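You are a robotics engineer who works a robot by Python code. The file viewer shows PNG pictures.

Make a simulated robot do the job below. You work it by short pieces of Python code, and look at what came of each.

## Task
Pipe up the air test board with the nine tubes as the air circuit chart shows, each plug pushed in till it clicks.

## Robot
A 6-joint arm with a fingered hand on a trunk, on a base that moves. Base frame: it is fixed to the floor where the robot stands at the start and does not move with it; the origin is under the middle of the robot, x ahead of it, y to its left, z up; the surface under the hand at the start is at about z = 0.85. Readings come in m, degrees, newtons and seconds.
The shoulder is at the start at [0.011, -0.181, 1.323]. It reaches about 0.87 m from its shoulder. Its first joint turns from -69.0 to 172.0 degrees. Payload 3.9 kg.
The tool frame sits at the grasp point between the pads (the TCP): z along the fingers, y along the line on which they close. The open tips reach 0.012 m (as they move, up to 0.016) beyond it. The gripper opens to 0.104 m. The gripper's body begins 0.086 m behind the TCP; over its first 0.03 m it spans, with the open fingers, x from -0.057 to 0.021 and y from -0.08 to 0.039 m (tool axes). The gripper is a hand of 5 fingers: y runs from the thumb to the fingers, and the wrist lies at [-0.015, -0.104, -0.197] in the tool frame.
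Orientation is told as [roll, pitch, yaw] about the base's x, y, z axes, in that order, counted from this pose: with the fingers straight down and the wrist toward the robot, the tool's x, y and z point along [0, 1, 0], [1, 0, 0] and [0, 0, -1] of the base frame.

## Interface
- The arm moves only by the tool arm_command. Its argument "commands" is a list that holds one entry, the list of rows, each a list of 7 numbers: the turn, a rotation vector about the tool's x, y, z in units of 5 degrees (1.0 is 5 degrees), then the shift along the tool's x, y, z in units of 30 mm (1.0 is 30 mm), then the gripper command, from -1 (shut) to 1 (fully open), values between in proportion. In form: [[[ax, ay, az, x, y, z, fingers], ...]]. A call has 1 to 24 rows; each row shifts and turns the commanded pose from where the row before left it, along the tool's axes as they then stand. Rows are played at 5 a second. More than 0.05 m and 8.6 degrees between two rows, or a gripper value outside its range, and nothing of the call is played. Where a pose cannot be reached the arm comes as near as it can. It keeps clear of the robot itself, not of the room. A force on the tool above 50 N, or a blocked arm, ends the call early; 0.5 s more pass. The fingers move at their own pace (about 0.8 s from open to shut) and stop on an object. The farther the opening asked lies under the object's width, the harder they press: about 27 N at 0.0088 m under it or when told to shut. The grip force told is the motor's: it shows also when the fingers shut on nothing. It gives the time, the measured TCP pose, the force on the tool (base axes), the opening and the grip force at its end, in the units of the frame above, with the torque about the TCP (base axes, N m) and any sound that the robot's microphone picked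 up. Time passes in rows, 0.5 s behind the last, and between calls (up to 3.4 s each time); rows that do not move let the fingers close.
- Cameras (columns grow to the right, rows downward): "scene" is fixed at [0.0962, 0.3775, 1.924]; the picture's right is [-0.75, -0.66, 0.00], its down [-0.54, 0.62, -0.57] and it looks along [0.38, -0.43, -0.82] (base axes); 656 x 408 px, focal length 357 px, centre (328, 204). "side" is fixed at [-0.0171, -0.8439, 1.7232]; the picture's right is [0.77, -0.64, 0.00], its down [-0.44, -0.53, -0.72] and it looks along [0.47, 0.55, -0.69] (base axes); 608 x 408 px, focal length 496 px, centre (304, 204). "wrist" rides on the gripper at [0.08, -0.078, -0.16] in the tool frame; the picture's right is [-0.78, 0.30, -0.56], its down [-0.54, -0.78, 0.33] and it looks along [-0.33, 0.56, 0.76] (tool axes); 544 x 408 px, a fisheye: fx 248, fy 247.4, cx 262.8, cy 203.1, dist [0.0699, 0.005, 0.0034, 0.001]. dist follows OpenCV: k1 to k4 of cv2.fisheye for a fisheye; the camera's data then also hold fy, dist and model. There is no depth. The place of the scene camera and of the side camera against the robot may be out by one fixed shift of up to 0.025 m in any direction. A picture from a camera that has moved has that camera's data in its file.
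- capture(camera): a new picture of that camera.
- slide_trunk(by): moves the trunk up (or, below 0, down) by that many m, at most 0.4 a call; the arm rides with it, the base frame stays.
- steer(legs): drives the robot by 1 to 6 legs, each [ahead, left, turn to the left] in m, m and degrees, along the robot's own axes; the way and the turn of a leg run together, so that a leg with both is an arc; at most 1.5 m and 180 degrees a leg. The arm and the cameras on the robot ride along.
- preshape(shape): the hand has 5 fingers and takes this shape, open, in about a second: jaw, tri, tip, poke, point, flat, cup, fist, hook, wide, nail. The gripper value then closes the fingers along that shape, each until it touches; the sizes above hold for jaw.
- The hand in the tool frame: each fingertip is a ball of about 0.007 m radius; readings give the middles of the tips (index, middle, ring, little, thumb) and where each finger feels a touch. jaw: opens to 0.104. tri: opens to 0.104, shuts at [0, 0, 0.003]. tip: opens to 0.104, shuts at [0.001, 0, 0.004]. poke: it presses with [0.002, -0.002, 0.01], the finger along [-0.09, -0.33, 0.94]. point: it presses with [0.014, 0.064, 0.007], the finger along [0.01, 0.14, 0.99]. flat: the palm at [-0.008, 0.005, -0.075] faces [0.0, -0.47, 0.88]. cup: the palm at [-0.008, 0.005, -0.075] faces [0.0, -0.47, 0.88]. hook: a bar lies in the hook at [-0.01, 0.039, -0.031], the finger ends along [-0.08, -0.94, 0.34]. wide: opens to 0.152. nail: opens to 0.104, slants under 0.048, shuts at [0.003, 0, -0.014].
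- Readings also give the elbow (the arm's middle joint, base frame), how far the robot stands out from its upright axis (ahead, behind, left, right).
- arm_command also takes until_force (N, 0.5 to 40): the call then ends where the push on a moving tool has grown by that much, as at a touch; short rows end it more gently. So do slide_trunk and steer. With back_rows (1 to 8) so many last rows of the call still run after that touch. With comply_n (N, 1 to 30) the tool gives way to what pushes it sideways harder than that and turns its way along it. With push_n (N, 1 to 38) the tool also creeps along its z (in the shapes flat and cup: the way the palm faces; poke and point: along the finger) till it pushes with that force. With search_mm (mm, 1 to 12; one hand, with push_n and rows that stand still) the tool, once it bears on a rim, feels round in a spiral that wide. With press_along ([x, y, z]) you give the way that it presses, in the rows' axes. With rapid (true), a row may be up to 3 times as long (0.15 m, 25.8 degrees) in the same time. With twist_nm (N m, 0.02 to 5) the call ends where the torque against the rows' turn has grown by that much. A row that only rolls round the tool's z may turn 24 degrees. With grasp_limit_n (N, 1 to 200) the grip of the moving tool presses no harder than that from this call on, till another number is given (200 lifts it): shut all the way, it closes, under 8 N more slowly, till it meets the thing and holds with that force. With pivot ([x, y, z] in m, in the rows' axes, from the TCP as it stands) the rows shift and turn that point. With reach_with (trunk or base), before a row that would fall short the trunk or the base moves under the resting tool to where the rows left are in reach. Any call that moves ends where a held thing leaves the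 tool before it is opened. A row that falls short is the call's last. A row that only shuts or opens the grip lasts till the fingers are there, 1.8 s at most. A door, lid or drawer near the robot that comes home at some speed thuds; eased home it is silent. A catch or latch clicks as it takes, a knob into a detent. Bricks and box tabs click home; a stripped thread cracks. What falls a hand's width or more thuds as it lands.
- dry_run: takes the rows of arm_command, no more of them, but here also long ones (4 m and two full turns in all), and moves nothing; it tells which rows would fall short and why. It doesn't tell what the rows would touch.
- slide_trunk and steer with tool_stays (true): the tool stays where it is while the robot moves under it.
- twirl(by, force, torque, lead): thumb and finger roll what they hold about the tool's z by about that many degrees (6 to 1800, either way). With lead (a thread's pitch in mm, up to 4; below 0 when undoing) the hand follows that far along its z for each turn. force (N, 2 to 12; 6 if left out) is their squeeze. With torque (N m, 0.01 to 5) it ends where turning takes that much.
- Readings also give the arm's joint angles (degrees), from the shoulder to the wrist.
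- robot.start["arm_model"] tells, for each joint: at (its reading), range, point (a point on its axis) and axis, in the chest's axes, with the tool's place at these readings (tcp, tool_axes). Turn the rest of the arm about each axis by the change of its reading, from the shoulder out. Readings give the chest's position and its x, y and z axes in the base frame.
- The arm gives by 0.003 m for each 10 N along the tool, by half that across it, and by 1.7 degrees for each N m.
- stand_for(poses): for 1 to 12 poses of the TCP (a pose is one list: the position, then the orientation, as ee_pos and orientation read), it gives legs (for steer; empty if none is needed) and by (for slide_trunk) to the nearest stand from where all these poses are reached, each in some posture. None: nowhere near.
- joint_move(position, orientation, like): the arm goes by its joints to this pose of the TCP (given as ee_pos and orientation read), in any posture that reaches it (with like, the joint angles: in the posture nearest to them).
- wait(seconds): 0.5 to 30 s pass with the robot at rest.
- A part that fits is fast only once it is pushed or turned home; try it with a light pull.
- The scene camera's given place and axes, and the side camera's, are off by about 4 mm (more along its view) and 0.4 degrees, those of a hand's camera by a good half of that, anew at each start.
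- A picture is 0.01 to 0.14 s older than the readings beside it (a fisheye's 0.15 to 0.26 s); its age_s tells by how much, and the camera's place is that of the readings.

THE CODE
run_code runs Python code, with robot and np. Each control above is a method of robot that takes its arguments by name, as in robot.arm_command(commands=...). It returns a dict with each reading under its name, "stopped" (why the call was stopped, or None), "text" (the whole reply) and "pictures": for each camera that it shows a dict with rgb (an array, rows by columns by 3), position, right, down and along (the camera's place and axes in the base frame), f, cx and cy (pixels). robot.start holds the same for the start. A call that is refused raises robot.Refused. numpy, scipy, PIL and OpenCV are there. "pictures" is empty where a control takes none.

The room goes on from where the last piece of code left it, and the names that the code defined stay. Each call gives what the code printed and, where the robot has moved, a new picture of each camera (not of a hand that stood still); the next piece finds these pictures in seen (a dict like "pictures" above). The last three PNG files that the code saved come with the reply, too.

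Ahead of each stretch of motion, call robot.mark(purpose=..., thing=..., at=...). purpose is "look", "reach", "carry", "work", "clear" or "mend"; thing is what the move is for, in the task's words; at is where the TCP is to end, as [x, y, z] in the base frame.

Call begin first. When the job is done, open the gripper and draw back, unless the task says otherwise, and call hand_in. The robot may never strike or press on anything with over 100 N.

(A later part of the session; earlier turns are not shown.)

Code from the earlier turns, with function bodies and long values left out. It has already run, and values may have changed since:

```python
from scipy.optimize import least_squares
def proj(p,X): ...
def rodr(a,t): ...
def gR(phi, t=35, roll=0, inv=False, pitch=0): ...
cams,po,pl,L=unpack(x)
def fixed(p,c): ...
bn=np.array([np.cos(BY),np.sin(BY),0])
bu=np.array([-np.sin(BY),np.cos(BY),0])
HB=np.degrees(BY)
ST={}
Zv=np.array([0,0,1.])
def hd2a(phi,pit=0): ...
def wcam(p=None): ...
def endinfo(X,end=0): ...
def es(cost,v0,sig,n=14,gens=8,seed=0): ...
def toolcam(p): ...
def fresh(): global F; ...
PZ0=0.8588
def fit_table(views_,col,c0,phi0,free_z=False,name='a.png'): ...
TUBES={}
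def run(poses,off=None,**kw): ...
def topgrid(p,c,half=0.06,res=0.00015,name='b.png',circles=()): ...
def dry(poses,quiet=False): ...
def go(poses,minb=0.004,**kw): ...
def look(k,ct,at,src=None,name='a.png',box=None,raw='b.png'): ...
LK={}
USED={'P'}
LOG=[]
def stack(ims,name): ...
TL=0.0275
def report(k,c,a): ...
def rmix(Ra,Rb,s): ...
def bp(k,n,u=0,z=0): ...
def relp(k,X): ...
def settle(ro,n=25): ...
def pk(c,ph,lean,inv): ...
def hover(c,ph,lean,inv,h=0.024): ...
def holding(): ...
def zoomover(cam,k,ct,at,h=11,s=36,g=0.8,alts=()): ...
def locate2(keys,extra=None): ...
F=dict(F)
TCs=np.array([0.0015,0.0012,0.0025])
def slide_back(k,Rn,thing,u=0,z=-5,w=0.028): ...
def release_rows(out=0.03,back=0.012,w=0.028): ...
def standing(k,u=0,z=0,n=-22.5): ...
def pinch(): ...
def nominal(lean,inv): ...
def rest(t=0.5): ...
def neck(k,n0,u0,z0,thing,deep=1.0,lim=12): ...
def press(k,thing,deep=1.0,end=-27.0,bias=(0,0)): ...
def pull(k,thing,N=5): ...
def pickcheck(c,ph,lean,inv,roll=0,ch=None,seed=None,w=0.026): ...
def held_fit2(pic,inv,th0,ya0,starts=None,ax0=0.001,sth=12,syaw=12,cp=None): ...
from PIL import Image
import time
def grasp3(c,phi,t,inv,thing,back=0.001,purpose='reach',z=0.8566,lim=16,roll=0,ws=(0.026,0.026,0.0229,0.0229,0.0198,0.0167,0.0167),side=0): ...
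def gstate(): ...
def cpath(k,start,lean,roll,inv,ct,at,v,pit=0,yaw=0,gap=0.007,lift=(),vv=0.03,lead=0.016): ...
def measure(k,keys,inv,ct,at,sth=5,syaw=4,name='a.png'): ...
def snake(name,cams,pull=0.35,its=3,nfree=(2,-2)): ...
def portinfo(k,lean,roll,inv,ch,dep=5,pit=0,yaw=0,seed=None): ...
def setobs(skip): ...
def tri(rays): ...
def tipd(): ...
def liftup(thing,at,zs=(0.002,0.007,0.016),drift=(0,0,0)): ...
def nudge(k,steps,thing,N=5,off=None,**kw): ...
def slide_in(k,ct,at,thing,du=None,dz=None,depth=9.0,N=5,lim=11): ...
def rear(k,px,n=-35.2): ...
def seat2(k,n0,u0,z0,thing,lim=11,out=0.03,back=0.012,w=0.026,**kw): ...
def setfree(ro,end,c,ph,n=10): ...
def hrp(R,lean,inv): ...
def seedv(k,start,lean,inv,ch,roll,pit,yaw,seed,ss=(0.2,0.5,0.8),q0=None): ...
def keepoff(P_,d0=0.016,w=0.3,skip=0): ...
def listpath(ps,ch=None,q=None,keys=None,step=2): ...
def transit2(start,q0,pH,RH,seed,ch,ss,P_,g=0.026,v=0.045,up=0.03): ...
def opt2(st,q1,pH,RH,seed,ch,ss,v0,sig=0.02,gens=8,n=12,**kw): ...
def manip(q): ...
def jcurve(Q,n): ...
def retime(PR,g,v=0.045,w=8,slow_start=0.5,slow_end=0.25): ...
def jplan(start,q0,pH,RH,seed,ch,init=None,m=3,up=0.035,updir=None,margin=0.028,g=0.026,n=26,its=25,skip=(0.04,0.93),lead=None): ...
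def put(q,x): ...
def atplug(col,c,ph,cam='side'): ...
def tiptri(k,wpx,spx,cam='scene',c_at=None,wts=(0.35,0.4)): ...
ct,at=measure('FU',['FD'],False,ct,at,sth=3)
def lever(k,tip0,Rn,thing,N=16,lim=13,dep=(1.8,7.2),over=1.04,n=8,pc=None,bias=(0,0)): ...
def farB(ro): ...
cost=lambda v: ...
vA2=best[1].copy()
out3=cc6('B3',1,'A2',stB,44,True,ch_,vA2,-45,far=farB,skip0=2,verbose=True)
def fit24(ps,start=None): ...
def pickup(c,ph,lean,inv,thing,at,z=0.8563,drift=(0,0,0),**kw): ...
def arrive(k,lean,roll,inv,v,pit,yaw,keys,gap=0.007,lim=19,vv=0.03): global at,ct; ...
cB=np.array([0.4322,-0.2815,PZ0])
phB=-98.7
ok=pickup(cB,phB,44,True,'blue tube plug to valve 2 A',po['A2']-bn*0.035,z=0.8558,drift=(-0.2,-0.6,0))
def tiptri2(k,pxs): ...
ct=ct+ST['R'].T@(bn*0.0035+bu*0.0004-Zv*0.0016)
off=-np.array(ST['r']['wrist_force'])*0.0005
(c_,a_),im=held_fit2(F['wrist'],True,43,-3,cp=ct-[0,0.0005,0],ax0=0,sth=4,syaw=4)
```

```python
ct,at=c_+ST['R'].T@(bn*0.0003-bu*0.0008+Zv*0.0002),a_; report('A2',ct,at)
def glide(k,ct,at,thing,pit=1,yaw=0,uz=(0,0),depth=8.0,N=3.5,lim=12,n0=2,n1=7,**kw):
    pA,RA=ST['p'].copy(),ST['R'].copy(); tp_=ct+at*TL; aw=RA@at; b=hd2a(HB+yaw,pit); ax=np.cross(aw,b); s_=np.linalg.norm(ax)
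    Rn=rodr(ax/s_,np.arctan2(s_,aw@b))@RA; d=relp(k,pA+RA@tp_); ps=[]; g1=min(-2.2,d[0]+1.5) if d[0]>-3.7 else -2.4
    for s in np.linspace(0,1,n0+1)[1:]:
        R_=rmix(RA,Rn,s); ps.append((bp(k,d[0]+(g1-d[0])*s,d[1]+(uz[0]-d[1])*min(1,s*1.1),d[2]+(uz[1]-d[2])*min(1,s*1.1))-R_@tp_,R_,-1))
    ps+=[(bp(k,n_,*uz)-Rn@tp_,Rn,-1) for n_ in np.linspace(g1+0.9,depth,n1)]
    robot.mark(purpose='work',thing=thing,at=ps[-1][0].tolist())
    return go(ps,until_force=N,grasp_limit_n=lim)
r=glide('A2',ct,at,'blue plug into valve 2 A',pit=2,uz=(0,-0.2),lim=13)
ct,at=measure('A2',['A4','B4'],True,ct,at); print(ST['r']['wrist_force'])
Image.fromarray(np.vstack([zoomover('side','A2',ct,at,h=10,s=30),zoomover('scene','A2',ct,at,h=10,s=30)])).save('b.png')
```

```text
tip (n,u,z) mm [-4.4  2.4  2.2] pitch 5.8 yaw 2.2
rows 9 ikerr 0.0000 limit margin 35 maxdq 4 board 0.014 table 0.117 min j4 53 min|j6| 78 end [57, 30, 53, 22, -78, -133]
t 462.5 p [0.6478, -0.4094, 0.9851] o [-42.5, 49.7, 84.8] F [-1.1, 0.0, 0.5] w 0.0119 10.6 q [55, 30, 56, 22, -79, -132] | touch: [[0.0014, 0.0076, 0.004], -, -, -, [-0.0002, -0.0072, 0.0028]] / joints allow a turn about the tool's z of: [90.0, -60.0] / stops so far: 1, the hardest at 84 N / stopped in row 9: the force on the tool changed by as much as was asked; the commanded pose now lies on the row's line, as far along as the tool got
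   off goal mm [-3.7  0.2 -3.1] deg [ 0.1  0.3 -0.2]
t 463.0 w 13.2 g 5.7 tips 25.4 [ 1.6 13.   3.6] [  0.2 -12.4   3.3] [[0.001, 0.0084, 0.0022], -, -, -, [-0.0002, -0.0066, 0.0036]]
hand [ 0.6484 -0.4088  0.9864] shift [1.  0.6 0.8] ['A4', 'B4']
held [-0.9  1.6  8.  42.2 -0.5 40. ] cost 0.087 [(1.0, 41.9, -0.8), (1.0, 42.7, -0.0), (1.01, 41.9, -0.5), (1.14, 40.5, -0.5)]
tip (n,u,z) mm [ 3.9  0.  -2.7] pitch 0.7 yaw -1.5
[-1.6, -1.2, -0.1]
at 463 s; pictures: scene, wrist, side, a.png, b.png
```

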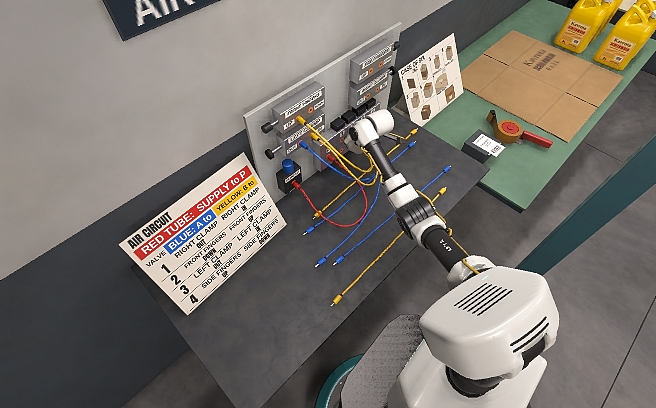

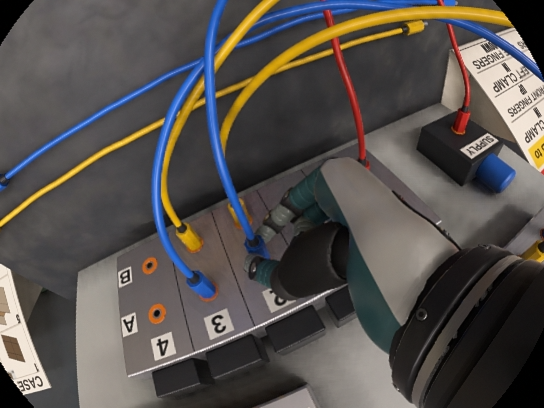

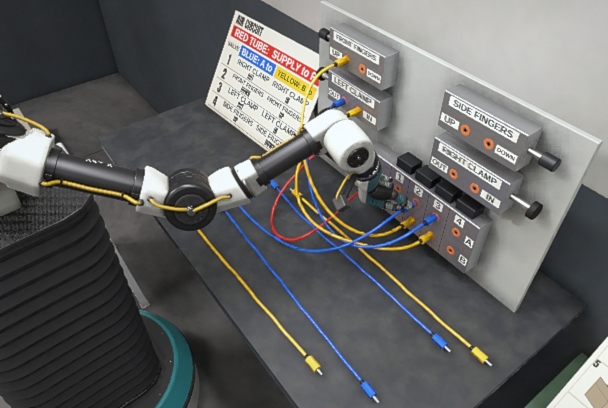

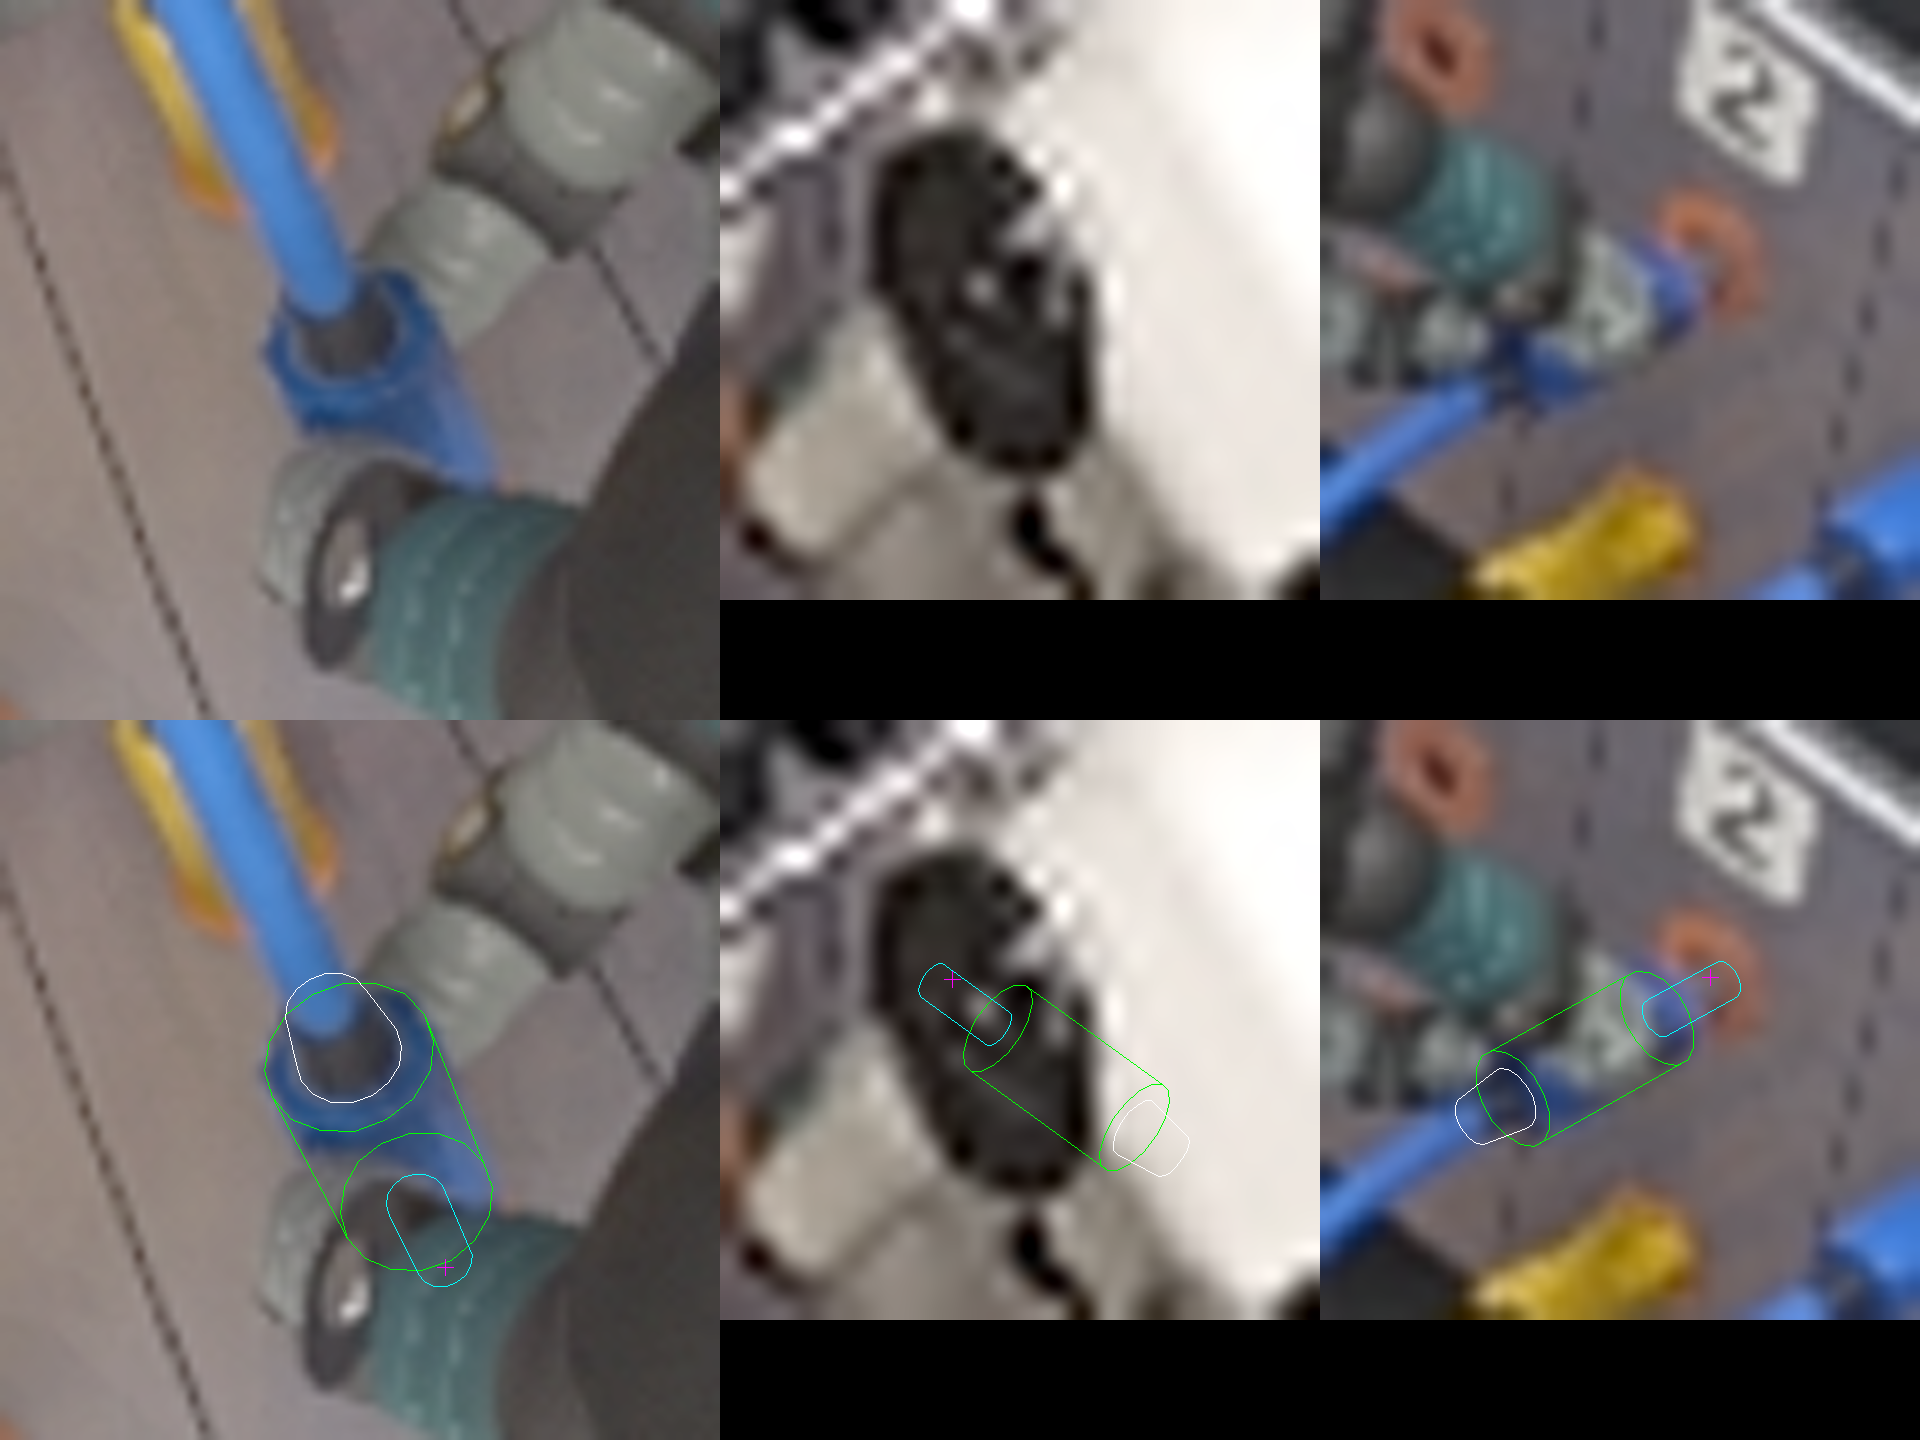

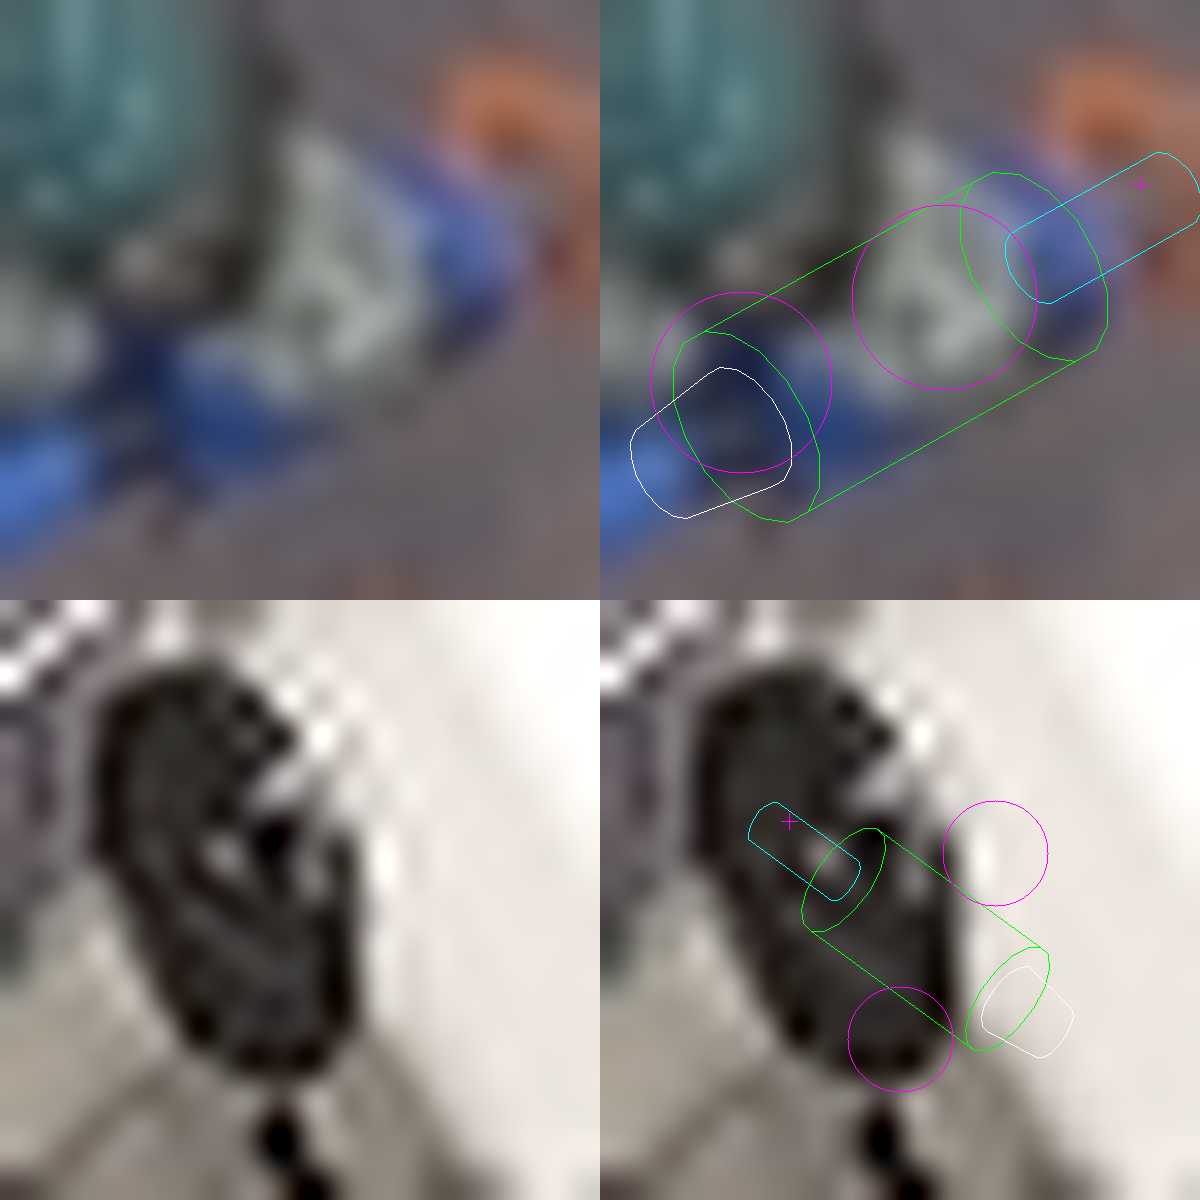

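```python
r=nudge('A2',[(1.0,0,0.5),(2.2,0,1.0),(3.4,0,1.2),(4.6,0,1.2)],'blue plug into valve 2 A',N=6,grasp_limit_n=11); gstate(); print(r['wrist_force'])
Fn=-np.array(r['wrist_force'])@bn
if 2.5<Fn<10:
    r=slide_back('A2',gR(HB,44,-50,True),'blue plug in valve 2 A: fingers behind its shoulder',u=0.8,z=-3.5,w=0.026)
    rest(); fresh(); locate2(['A1','B1','A4','B4']); print('pinch',relp('A2',ST['p']+ST['R']@TCs),ST['r']['wrist_force'])
    look('A2',*standing('A2',0,-1.5,-21.3),F)
```

```text
t 464.4 p [0.6491, -0.4096, 0.987] o [-42.4, 49.7, 84.9] F [-3.5, 0.2, 0.4] w 0.0124 11.1 q [57, 29, 55, 21, -79, -132] | touch: [[0.0012, 0.0081, 0.0027], -, -, -, [-0.0005, -0.0078, 0.003]] / joints allow a turn about the tool's z of: [90.0, -70.0] / stops so far: 1, the hardest at 84 N
   off goal mm [-3.9 -0.5 -0.6] deg [ 0.   0.2 -0.1]
moved [ 0.7 -0.7  0.6]
t 464.4 w 12.4 g 11.1 tips 24.8 [ 1.6 13.   3.6] [  0.1 -11.8   1.8] [[0.0012, 0.0081, 0.0027], -, -, -, [-0.0005, -0.0078, 0.003]]
[-3.5, 0.2, 0.4]
rows 5 ikerr 0.0000 limit margin 35 maxdq 4 board 0.015 table 0.113 min j4 53 min|j6| 78 end [50, 33, 63, 27, -80, -133]
t 466.3 p [0.631, -0.4087, 0.9848] o [-44.1, 50.1, 86.5] F [0.0, -0.2, -0.7] w 0.0258 0.1 q [50, 33, 65, 27, -81, -132] | joints allow a turn about the tool's z of: [90.0, -50.0] / stops so far: 1, the hardest at 84 N
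   off goal mm [-0.3  0.7  0.7] deg [-0.1 -0.1  0.2]
hand [ 0.6323 -0.4082  0.9854] shift [0.7 0.3 0.8] ['A4', 'B4']
pinch [-45.1   2.1  -2.2] [-0.8, -0.2, -0.1]
at 467 s; pictures: scene, wrist, side, a.png
```

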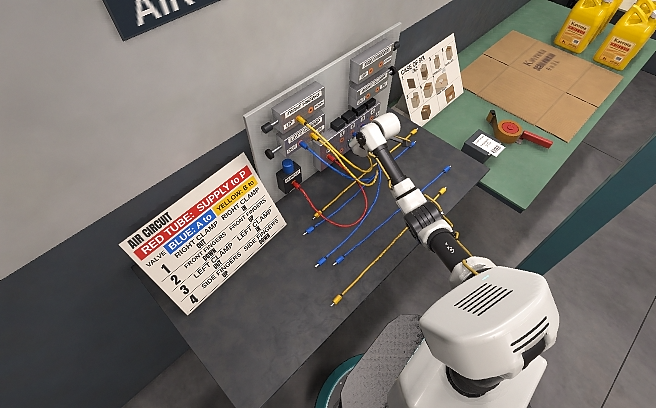

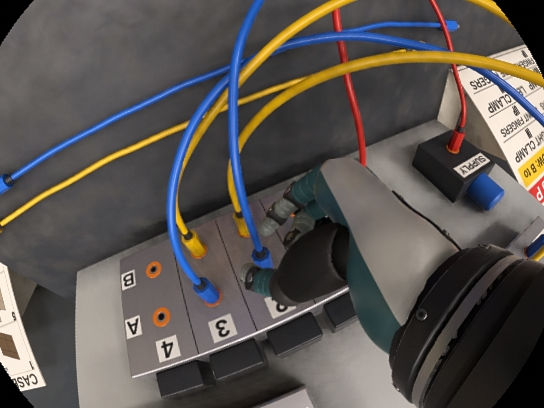

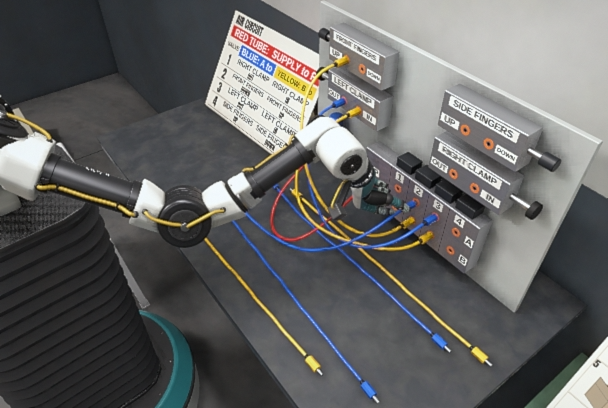

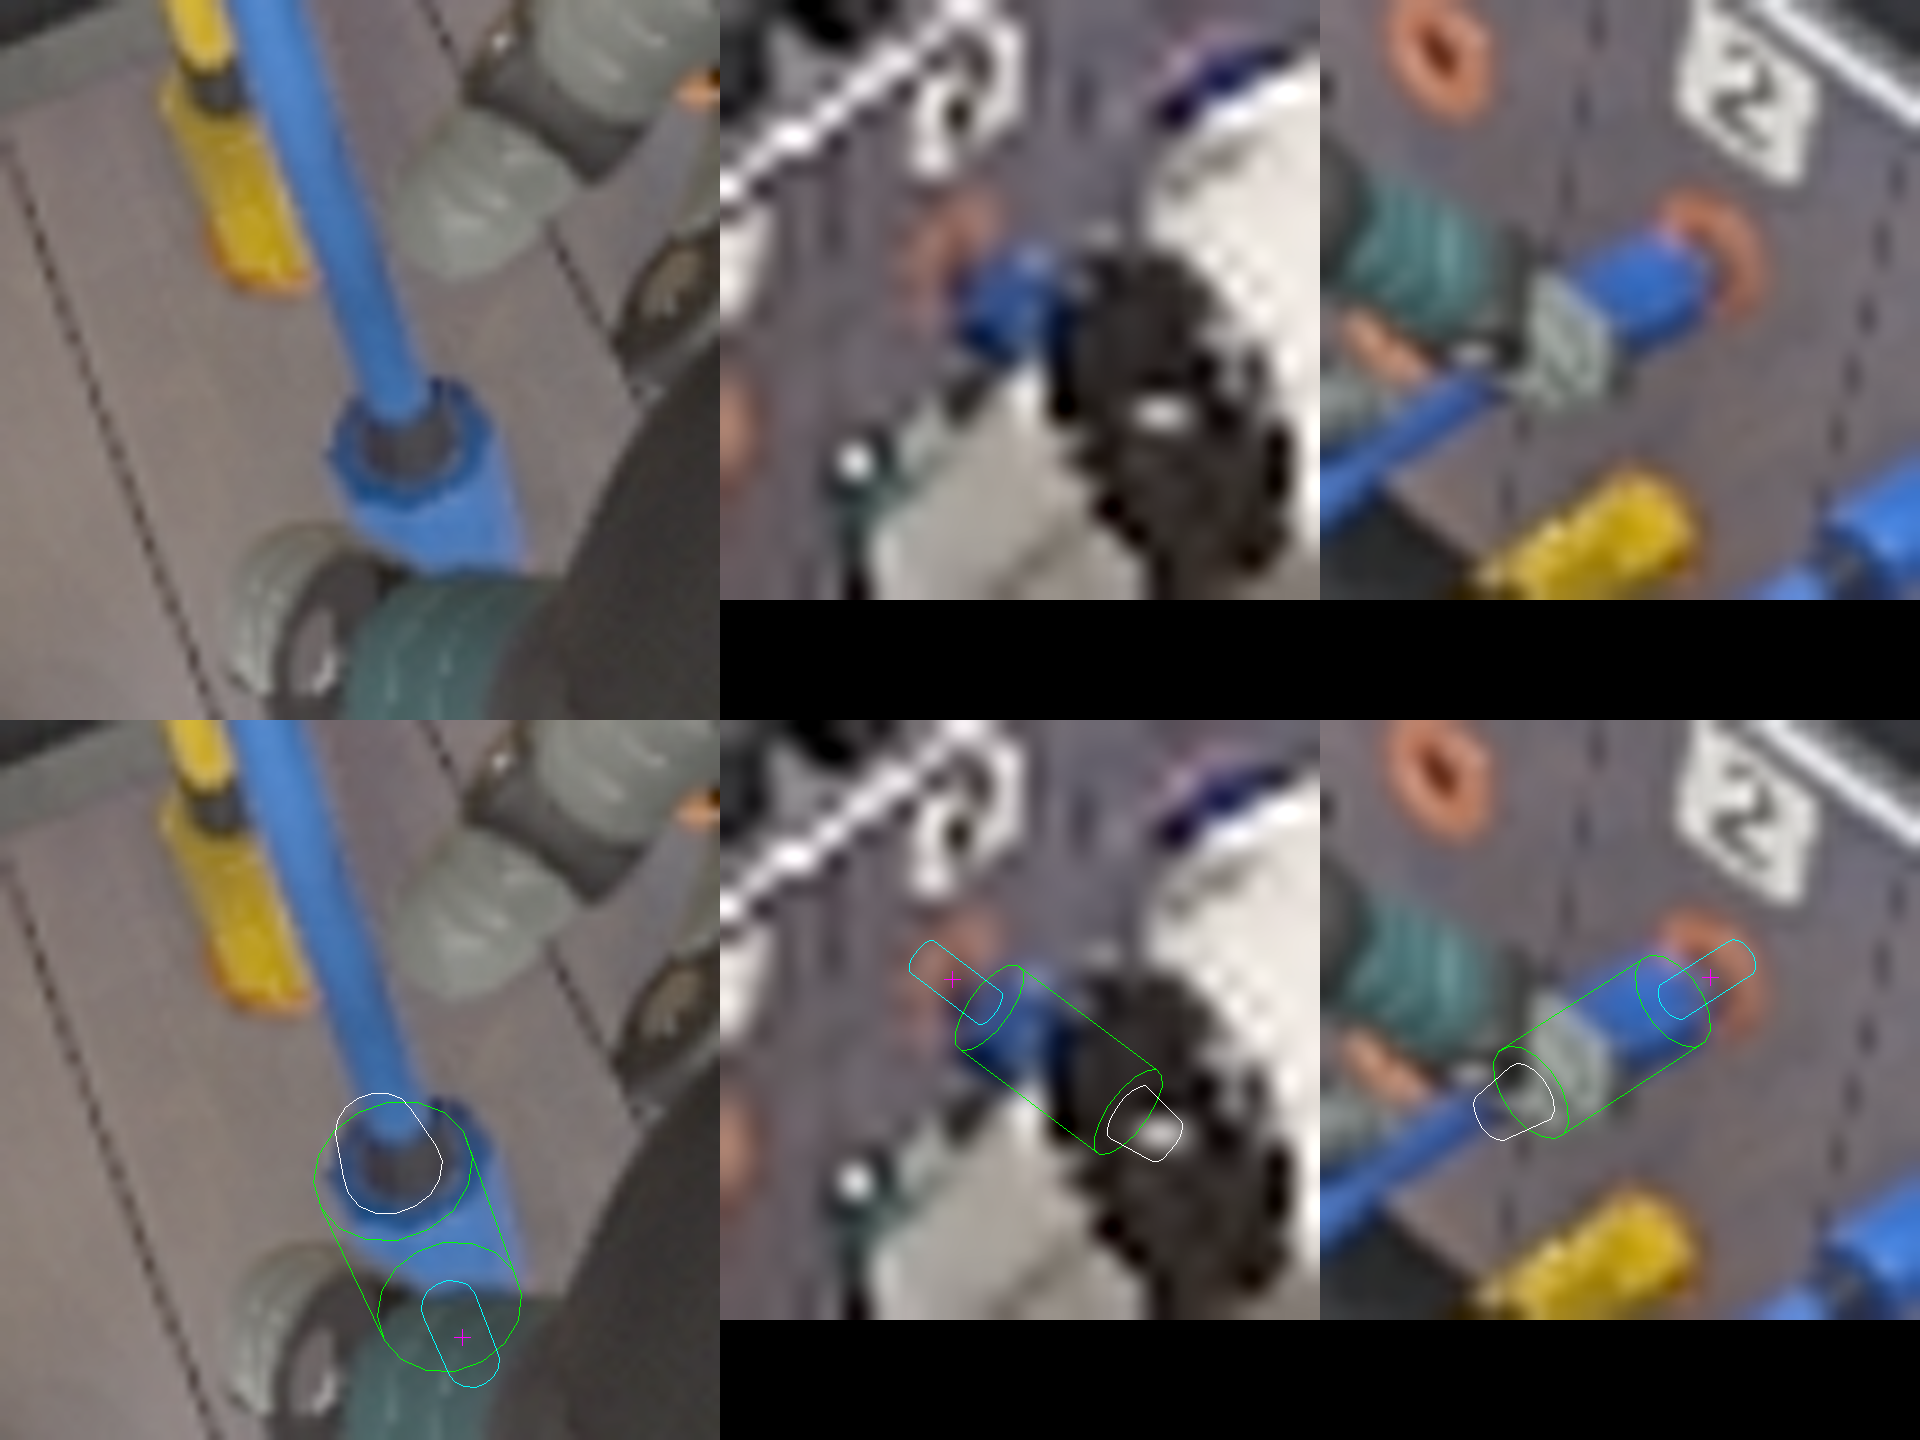

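```python
u0,z0=rear('A2',(410,445))
ok=seat2('A2',-35.2,u0,z0,'blue plug in valve 2 A',bias=(0.5,0.4)); print(ok,USED)
if ok:
    rest(); fresh(); locate2(['A1','B1','A4','B4']); look('A2',*standing('A2',0,0,-14.2),F)
```

```text
rear u,z [ 1.6 -2.2]
rows 3 ikerr 0.0000 limit margin 35 maxdq 2 board 0.034 table 0.113 min j4 63 min|j6| 80 end [51, 33, 63, 27, -80, -133]
t 468.1 p [0.6323, -0.4107, 0.9837] o [-44.1, 50.1, 86.5] F [-0.4, 0.1, 0.5] w 0.0058 0.4 q [50, 33, 64, 27, -81, -132] | touch: [[0.0001, 0.005, 0.0046], -, -, -, [-0.0021, -0.0031, 0.0022]] / joints allow a turn about the tool's z of: [90.0, -50.0] / stops so far: 1, the hardest at 84 N
   off goal mm [-1.5 -1.5 -0.5] deg [ 0.   0.  -0.1]
tips [0.0017, 0.0118, 0.0035] [0.0001, -0.0102, 0.0035] pinch [-42.4   0.8  -3.2] touch [[0.0001, 0.005, 0.0046], -, -, -, [-0.0021, -0.0031, 0.0022]]
odd pinch
False {'FU', 'P', 'B3', 'LI', 'B2', 'A3', 'LO', 'S'}
at 468 s; pictures: scene, wrist, side
```

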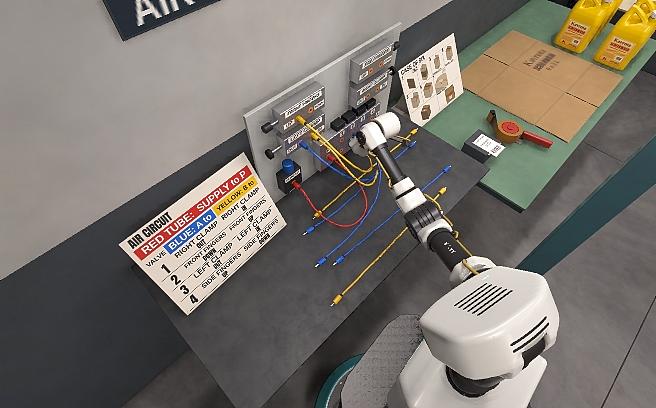

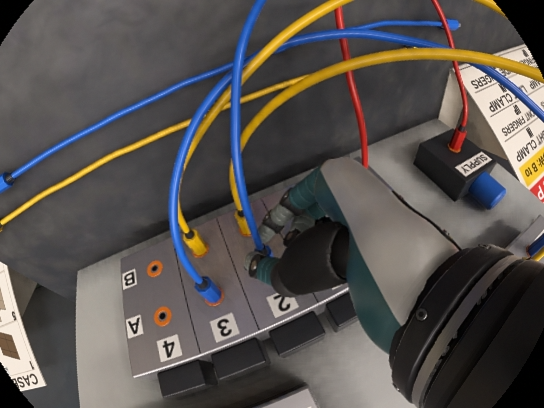

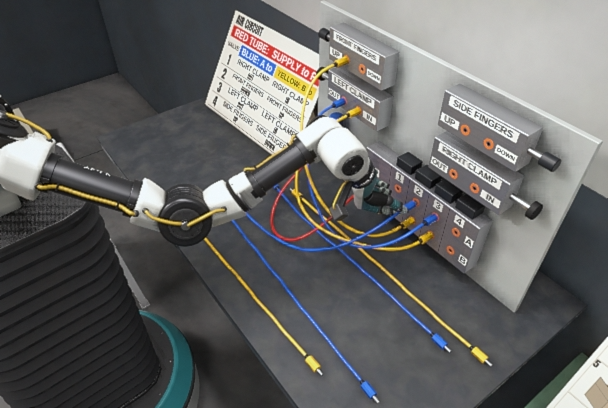

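```python
def seat3(k,thing,out=0.03,back=0.012,w=0.026,**kw):
    r=press(k,thing+' home',**kw)
    if not (r and 'snap' in r['text']): return False
    USED.add(k); r=pull(k,thing,N=2.6)
    rel_,off=release_rows(out,back,w=w); robot.mark(purpose='clear',thing=thing,at=rel_[-1][0].tolist())
    run(rel_,off=off); return True
def seat2(k,n0,u0,z0,thing,lim=11,**kw):
    r=neck(k,n0,u0,z0,thing+' home',lim=lim)
    if not r or r['stopped']: return False
    if not (13.5<tipd()<23 and r['grip_width']<0.0095): print('odd pinch'); return False
    return seat3(k,thing,**kw)
ok=seat3('A2','blue plug in valve 2 A',bias=(0.5,0.4)); print(ok,USED)
if ok:
    rest(); fresh(); locate2(['A1','B1','A4','B4']); look('A2',*standing('A2',0,0,-14.2),F)
```

```text
rows 8 ikerr 0.0000 limit margin 35 maxdq 2 board 0.018 table 0.115 min j4 55 min|j6| 78 end [56, 31, 55, 24, -78, -136]
t 470.1 p [0.6415, -0.4135, 0.9876] o [-43.0, 50.1, 87.0] F [-18.6, 2.6, -1.5] w 0.0032 10.8 q [55, 31, 57, 24, -79, -135] | touch: [[-0.0013, 0.0064, 0.0053], -, -, -, [-0.0002, -0.0026, 0.0029]] / joints allow a turn about the tool's z of: [90.0, -60.0] / heard: snap / stops so far: 1, the hardest at 84 N
   off goal mm [-8.7 -1.7  0.3] deg [ 0.1  0.7 -0.4]
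[0.0011, 0.009, 0.0046] [0.0005, -0.0083, 0.0029] pinch [-34.2  -3.4   0.4]
t 470.9 p [0.6381, -0.4108, 0.9862] o [-44.2, 50.1, 86.4] F [4.3, -2.5, 0.8] w 0.0027 10.9 q [52, 32, 62, 26, -80, -133] | touch: [[0.0005, 0.0049, 0.0043], -, -, -, [-0.0012, -0.0022, 0.0032]] / joints allow a turn about the tool's z of: [90.0, -50.0] / stops so far: 1, the hardest at 84 N
   off goal mm [11.1  1.3 -1. ] deg [-0.  -0.8  0.3]
pull N 4.5 [-37.8  -1.   -1. ]
t 472.3 p [0.6288, -0.389, 1.0063] o [-44.1, 50.1, 86.3] F [0.4, 1.0, -0.7] w 0.0284 0.0 q [49, 32, 71, 26, -86, -129] | joints allow a turn about the tool's z of: [90.0, -50.0] / stops so far: 1, the hardest at 84 N
   off goal mm [ 1.2 -1.9  0.8] deg [ 0.   0.1 -0.2]
True {'P', 'B3', 'LI', 'LO', 'S', 'B2', 'FU', 'A3', 'A2'}
hand [ 0.6297 -0.3887  1.0071] shift [0.5 0.7 0.8] ['B1', 'A4', 'B4']
at 473 s; pictures: scene, wrist, side, a.png
```

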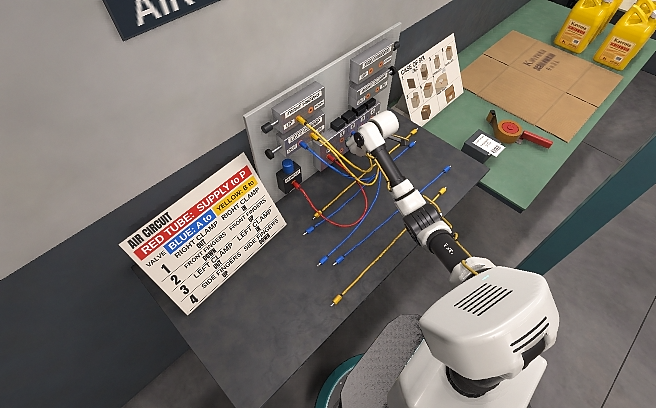

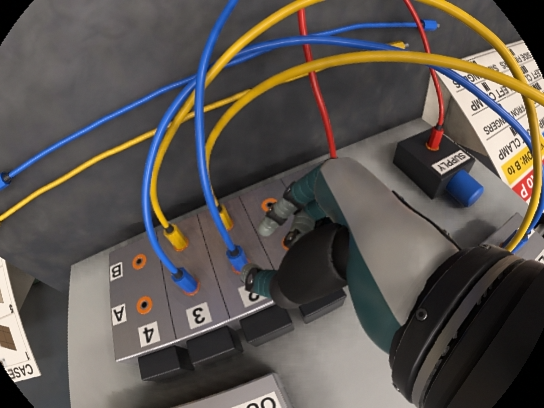

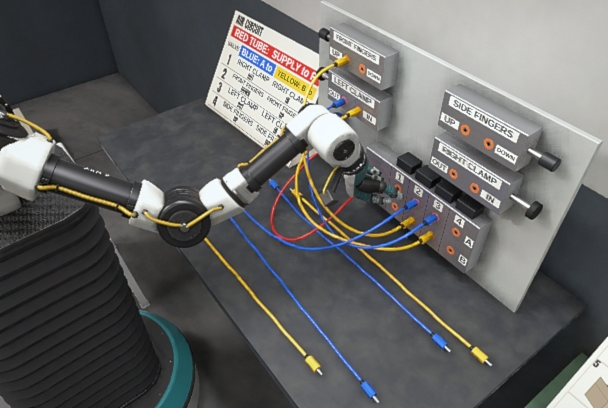

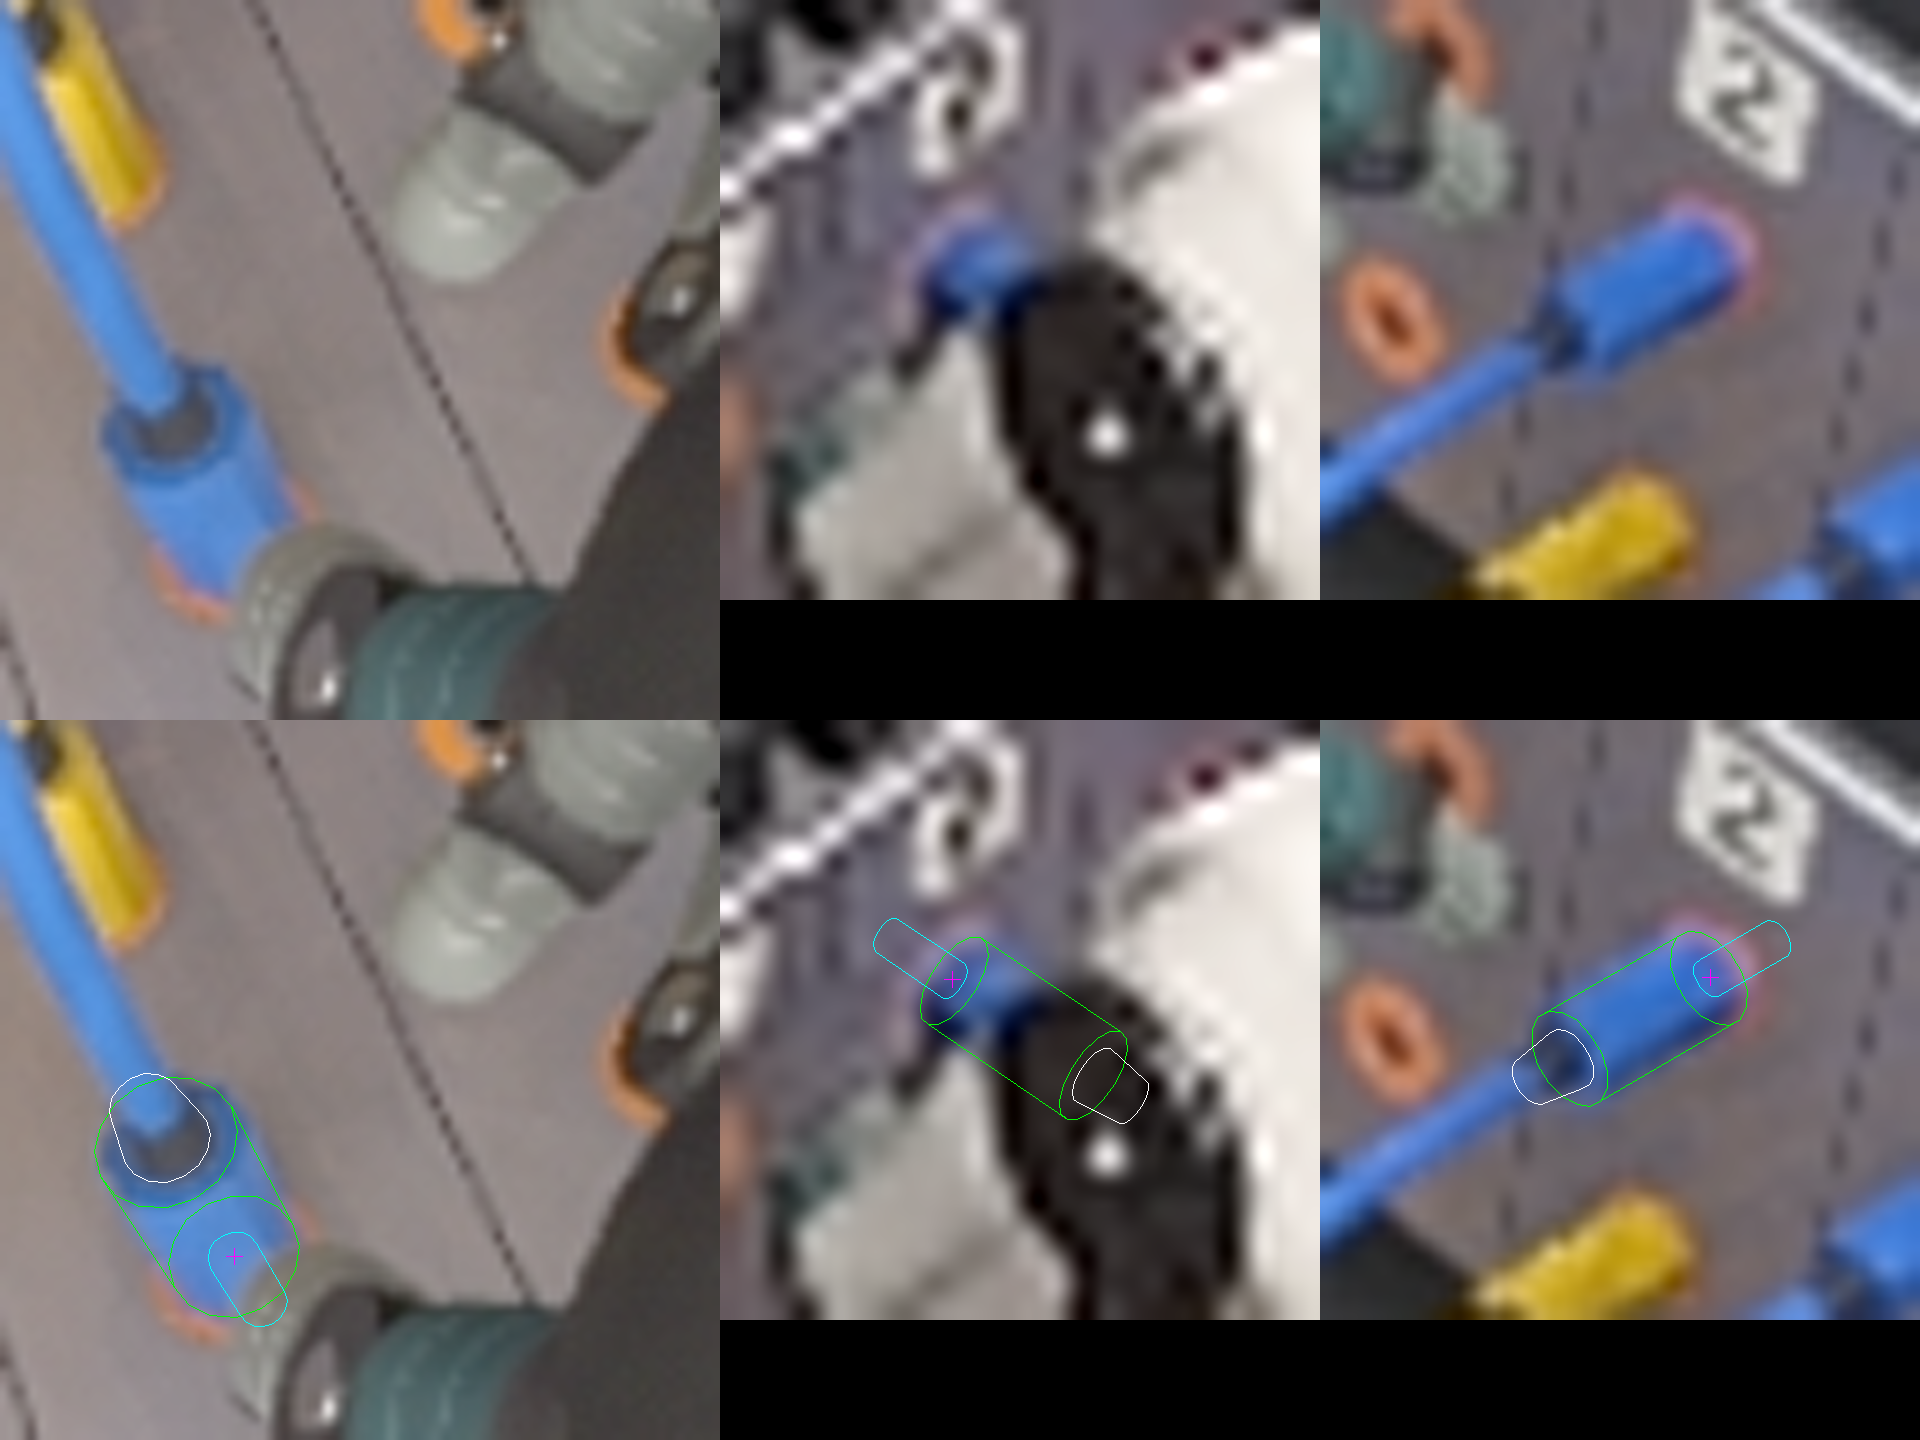

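```python
sc_=fixed(F['scene'],'scene'); sd_=fixed(F['side'],'side'); cams=[sc_,sd_,wcam(F['wrist'])]
setobs('B3'); ro=out3[1].copy(); ro.hold(1,bp('A2',-13.9),bn); settle(ro,8); e=endinfo(ro.X,0); print(e)
topgrid(sc_,np.array([0.45,0.0,PZ0]),half=0.1,res=0.0003,name='a.png')
cL,phL=fit_table([sc_],'b',(e[0],e[1]-0.008),88,name='b.png')
TUBES['B3']=setfree(ro,0,cL,phL); ch_=ST['ch'].copy()
pickcheck(cL,phL,34,False)
for pit,yaw in ((12,0),(0,0)):
    for ro_ in (70,80,90): print(pit,portinfo('FD',34,ro_,False,ch_,dep=5,pit=pit,yaw=yaw,seed=np.array([58,34,0,80,68,-88,124.])))
```

```text
[ 0.4504  0.0124  0.8581 89.1139]
plug [ 0.4544 -0.0031  0.8588] heading 87.5 [ 4.  -7.6 -0.5]
(0.454,-0.003) hd 87 lean 34 roll 0 err 0.000 [2, 13, 121, 35, -75, 25] board 145 table 10 plugs 179 {'B3': 2, 'B4': 10}
12   70:b18 p50 {} q[66, 32, 75, 53, -100, 124] m14
12   80:b18 p55 {} q[65, 36, 71, 64, -96, 126] m18
12   90:b19 p50 {} q[64, 38, 67, 75, -93, 126] m22
0   70:b22 p53 {} q[78, 28, 60, 44, -111, 122] m4
0   80:b22 p53 {} q[76, 31, 58, 55, -108, 127] m7
0   90:b22 p51 {} q[74, 34, 56, 66, -104, 130] m10
at 473 s; pictures: a.png, b.png
```

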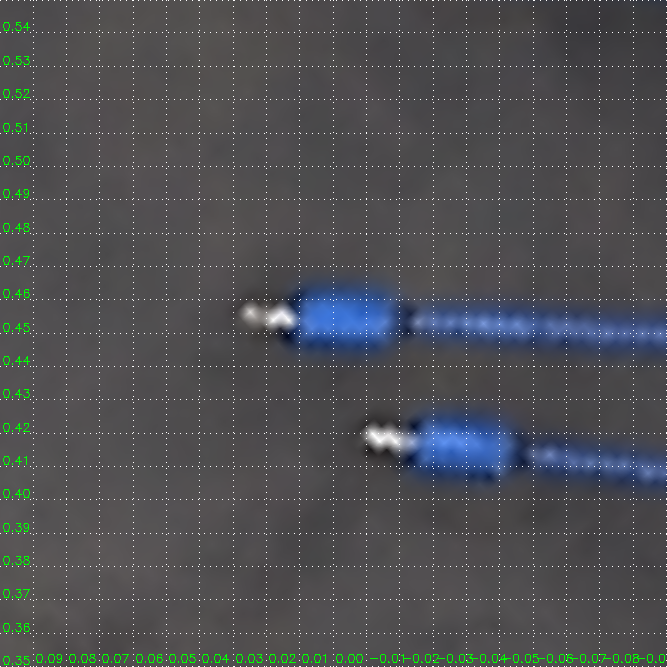

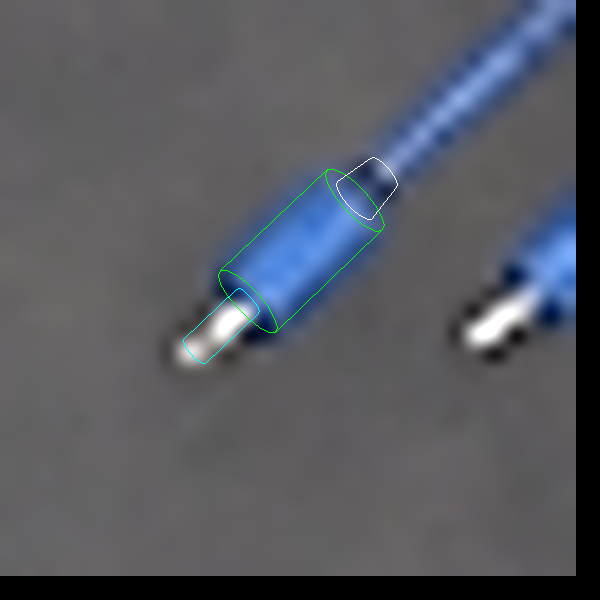

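```python
stF=pk(cL[:2],phL,34,False)
cost=lambda v: cc6('B3',0,'FD',stF,34,False,ch_,v,86,pit=10,yaw=2)
v0=[0.44,0.0,0.95,85,8,26, 0.45,-0.11,1.115,52,48,36, 0.56,-0.185,1.195,18,75,22]
print(cost(v0)); t_=time.time(); best=es(cost,v0,[0.012,0.015,0.012,6,6,5]*3,n=10,gens=7); print(best[0],best[1].round(3).tolist(),time.time()-t_)
vFD=best[1].copy(); out4=cc6('B3',0,'FD',stF,34,False,ch_,vFD,86,pit=10,yaw=2,verbose=True)
Xk=TUBES['B3'].X.copy(); TUBES['B3'].X=snake('B3',cams,pull=0.3)
pH,RH=hover(cL,phL,34,False); stT=(ST['p'].copy(),ST['R'].copy())
psT=jplan(stT,ST['q'],pH,RH,np.array([2,15,0,124,35,-78,28.]),ST['ch'],init=[0.56,-0.35,1.06, 0.43,-0.25,1.07, 0.42,-0.10,0.98]); print(dry(psT))
```

```text
7.004702949843839
3.8460237755830615 [0.455, -0.004, 0.959, 86.344, 8.038, 24.07, 0.451, -0.1, 1.113, 51.699, 46.746, 37.879, 0.551, -0.205, 1.199, 15.371, 81.911, 23.426] 46.81607389450073
cost 3.85 len 0.53 pen 0.00 hook 0.00 (up 0.000 hard 0.19) hand 0.00
 pivot [9, 13, 17, 16, 15, 14, 13, 13, 12, 12, 12, 12, 11, 11, 10, 9, 8, 7, 6, 5, 5, 5] 
 other [1, 1, 1, 0, 0, -1, -3, -5, -7, -9, -11, -13, -15, -17, -19, -21, -22, -24, -26, -28, -28, -28] far end [ 0.664 -0.414  0.985 -3.683]
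 twist [0, 0, 0, 0, 0, 0, 0, -2, -4, -7, -11, -16, -20, -24, -28, -32, -36, -39, -40, -38, -37, -35]
 hand-tube [60, 68, 78, 88, 84, 77, 69, 61, 44, 29, 21, 14, 14, 16, 30, 40, 40, 43, 47] 
 plug-tube [119, 123, 130, 140, 152, 167, 157, 140, 119, 97, 74, 52, 33, 24, 27, 33, 36, 39, 40] 
 tip [162, 164, 167, 176, 187, 200, 212, 219, 222, 225, 210, 195, 178, 161, 137, 112, 89, 67, 48, 37, 16, 4] 
 own tube [24, 23, 23, 23, 22, 22, 22, 21, 21, 20, 19, 18, 18, 17, 16, 15, 14, 14, 14] []
rows 22 err 0.0000 margin 17 maxdq 12 board 0.031 table 0.013 plugs 0.056 j2 13 j4 69 end [65, 38, 69, 72, -98, 127] {'B4': (13, 0), 'Y3': (13, 14)}
B3 max shift 6 mm
cost 5.96 len 0.55 min manip 0.131
rows 21 err 0.0000 margin 9 maxdq 15 board 0.052 table 0.036 plugs 0.052 j2 14 j4 75 end [3, 14, 124, 35, -79, 28] {}
0 [ 0.614 -0.383  1.015] [47, 33, 75, 28, -88, -122] {}
2 [ 0.559 -0.363  1.042] [40, 38, 93, 32, -97, -98] {'Y3': 31}
4 [ 0.493 -0.321  1.065] [31, 45, 113, 37, -105, -69] {'Y3': 27}
6 [ 0.454 -0.255  1.052] [23, 45, 128, 38, -106, -45] {'Y2': 28, 'Y3': 27}
8 [ 0.447 -0.201  1.025] [19, 40, 132, 38, -104, -30] {}
10 [ 0.447 -0.156  0.999] [17, 35, 133, 37, -101, -17] {}
12 [ 0.449 -0.117  0.977] [14, 30, 133, 36, -97, -6] {}
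14 [ 0.451 -0.08   0.956] [12, 25, 132, 36, -93, 5] {}
16 [ 0.453 -0.047  0.937] [9, 21, 130, 36, -89, 16] {}
18 [ 0.454 -0.018  0.914] [6, 16, 127, 36, -84, 25] {}
20 [ 0.454 -0.005  0.885] [3, 14, 124, 35, -79, 28] {'B3': 28}
every row is in reach
True
at 473 s; pictures: scene, wrist, side, a.png
```

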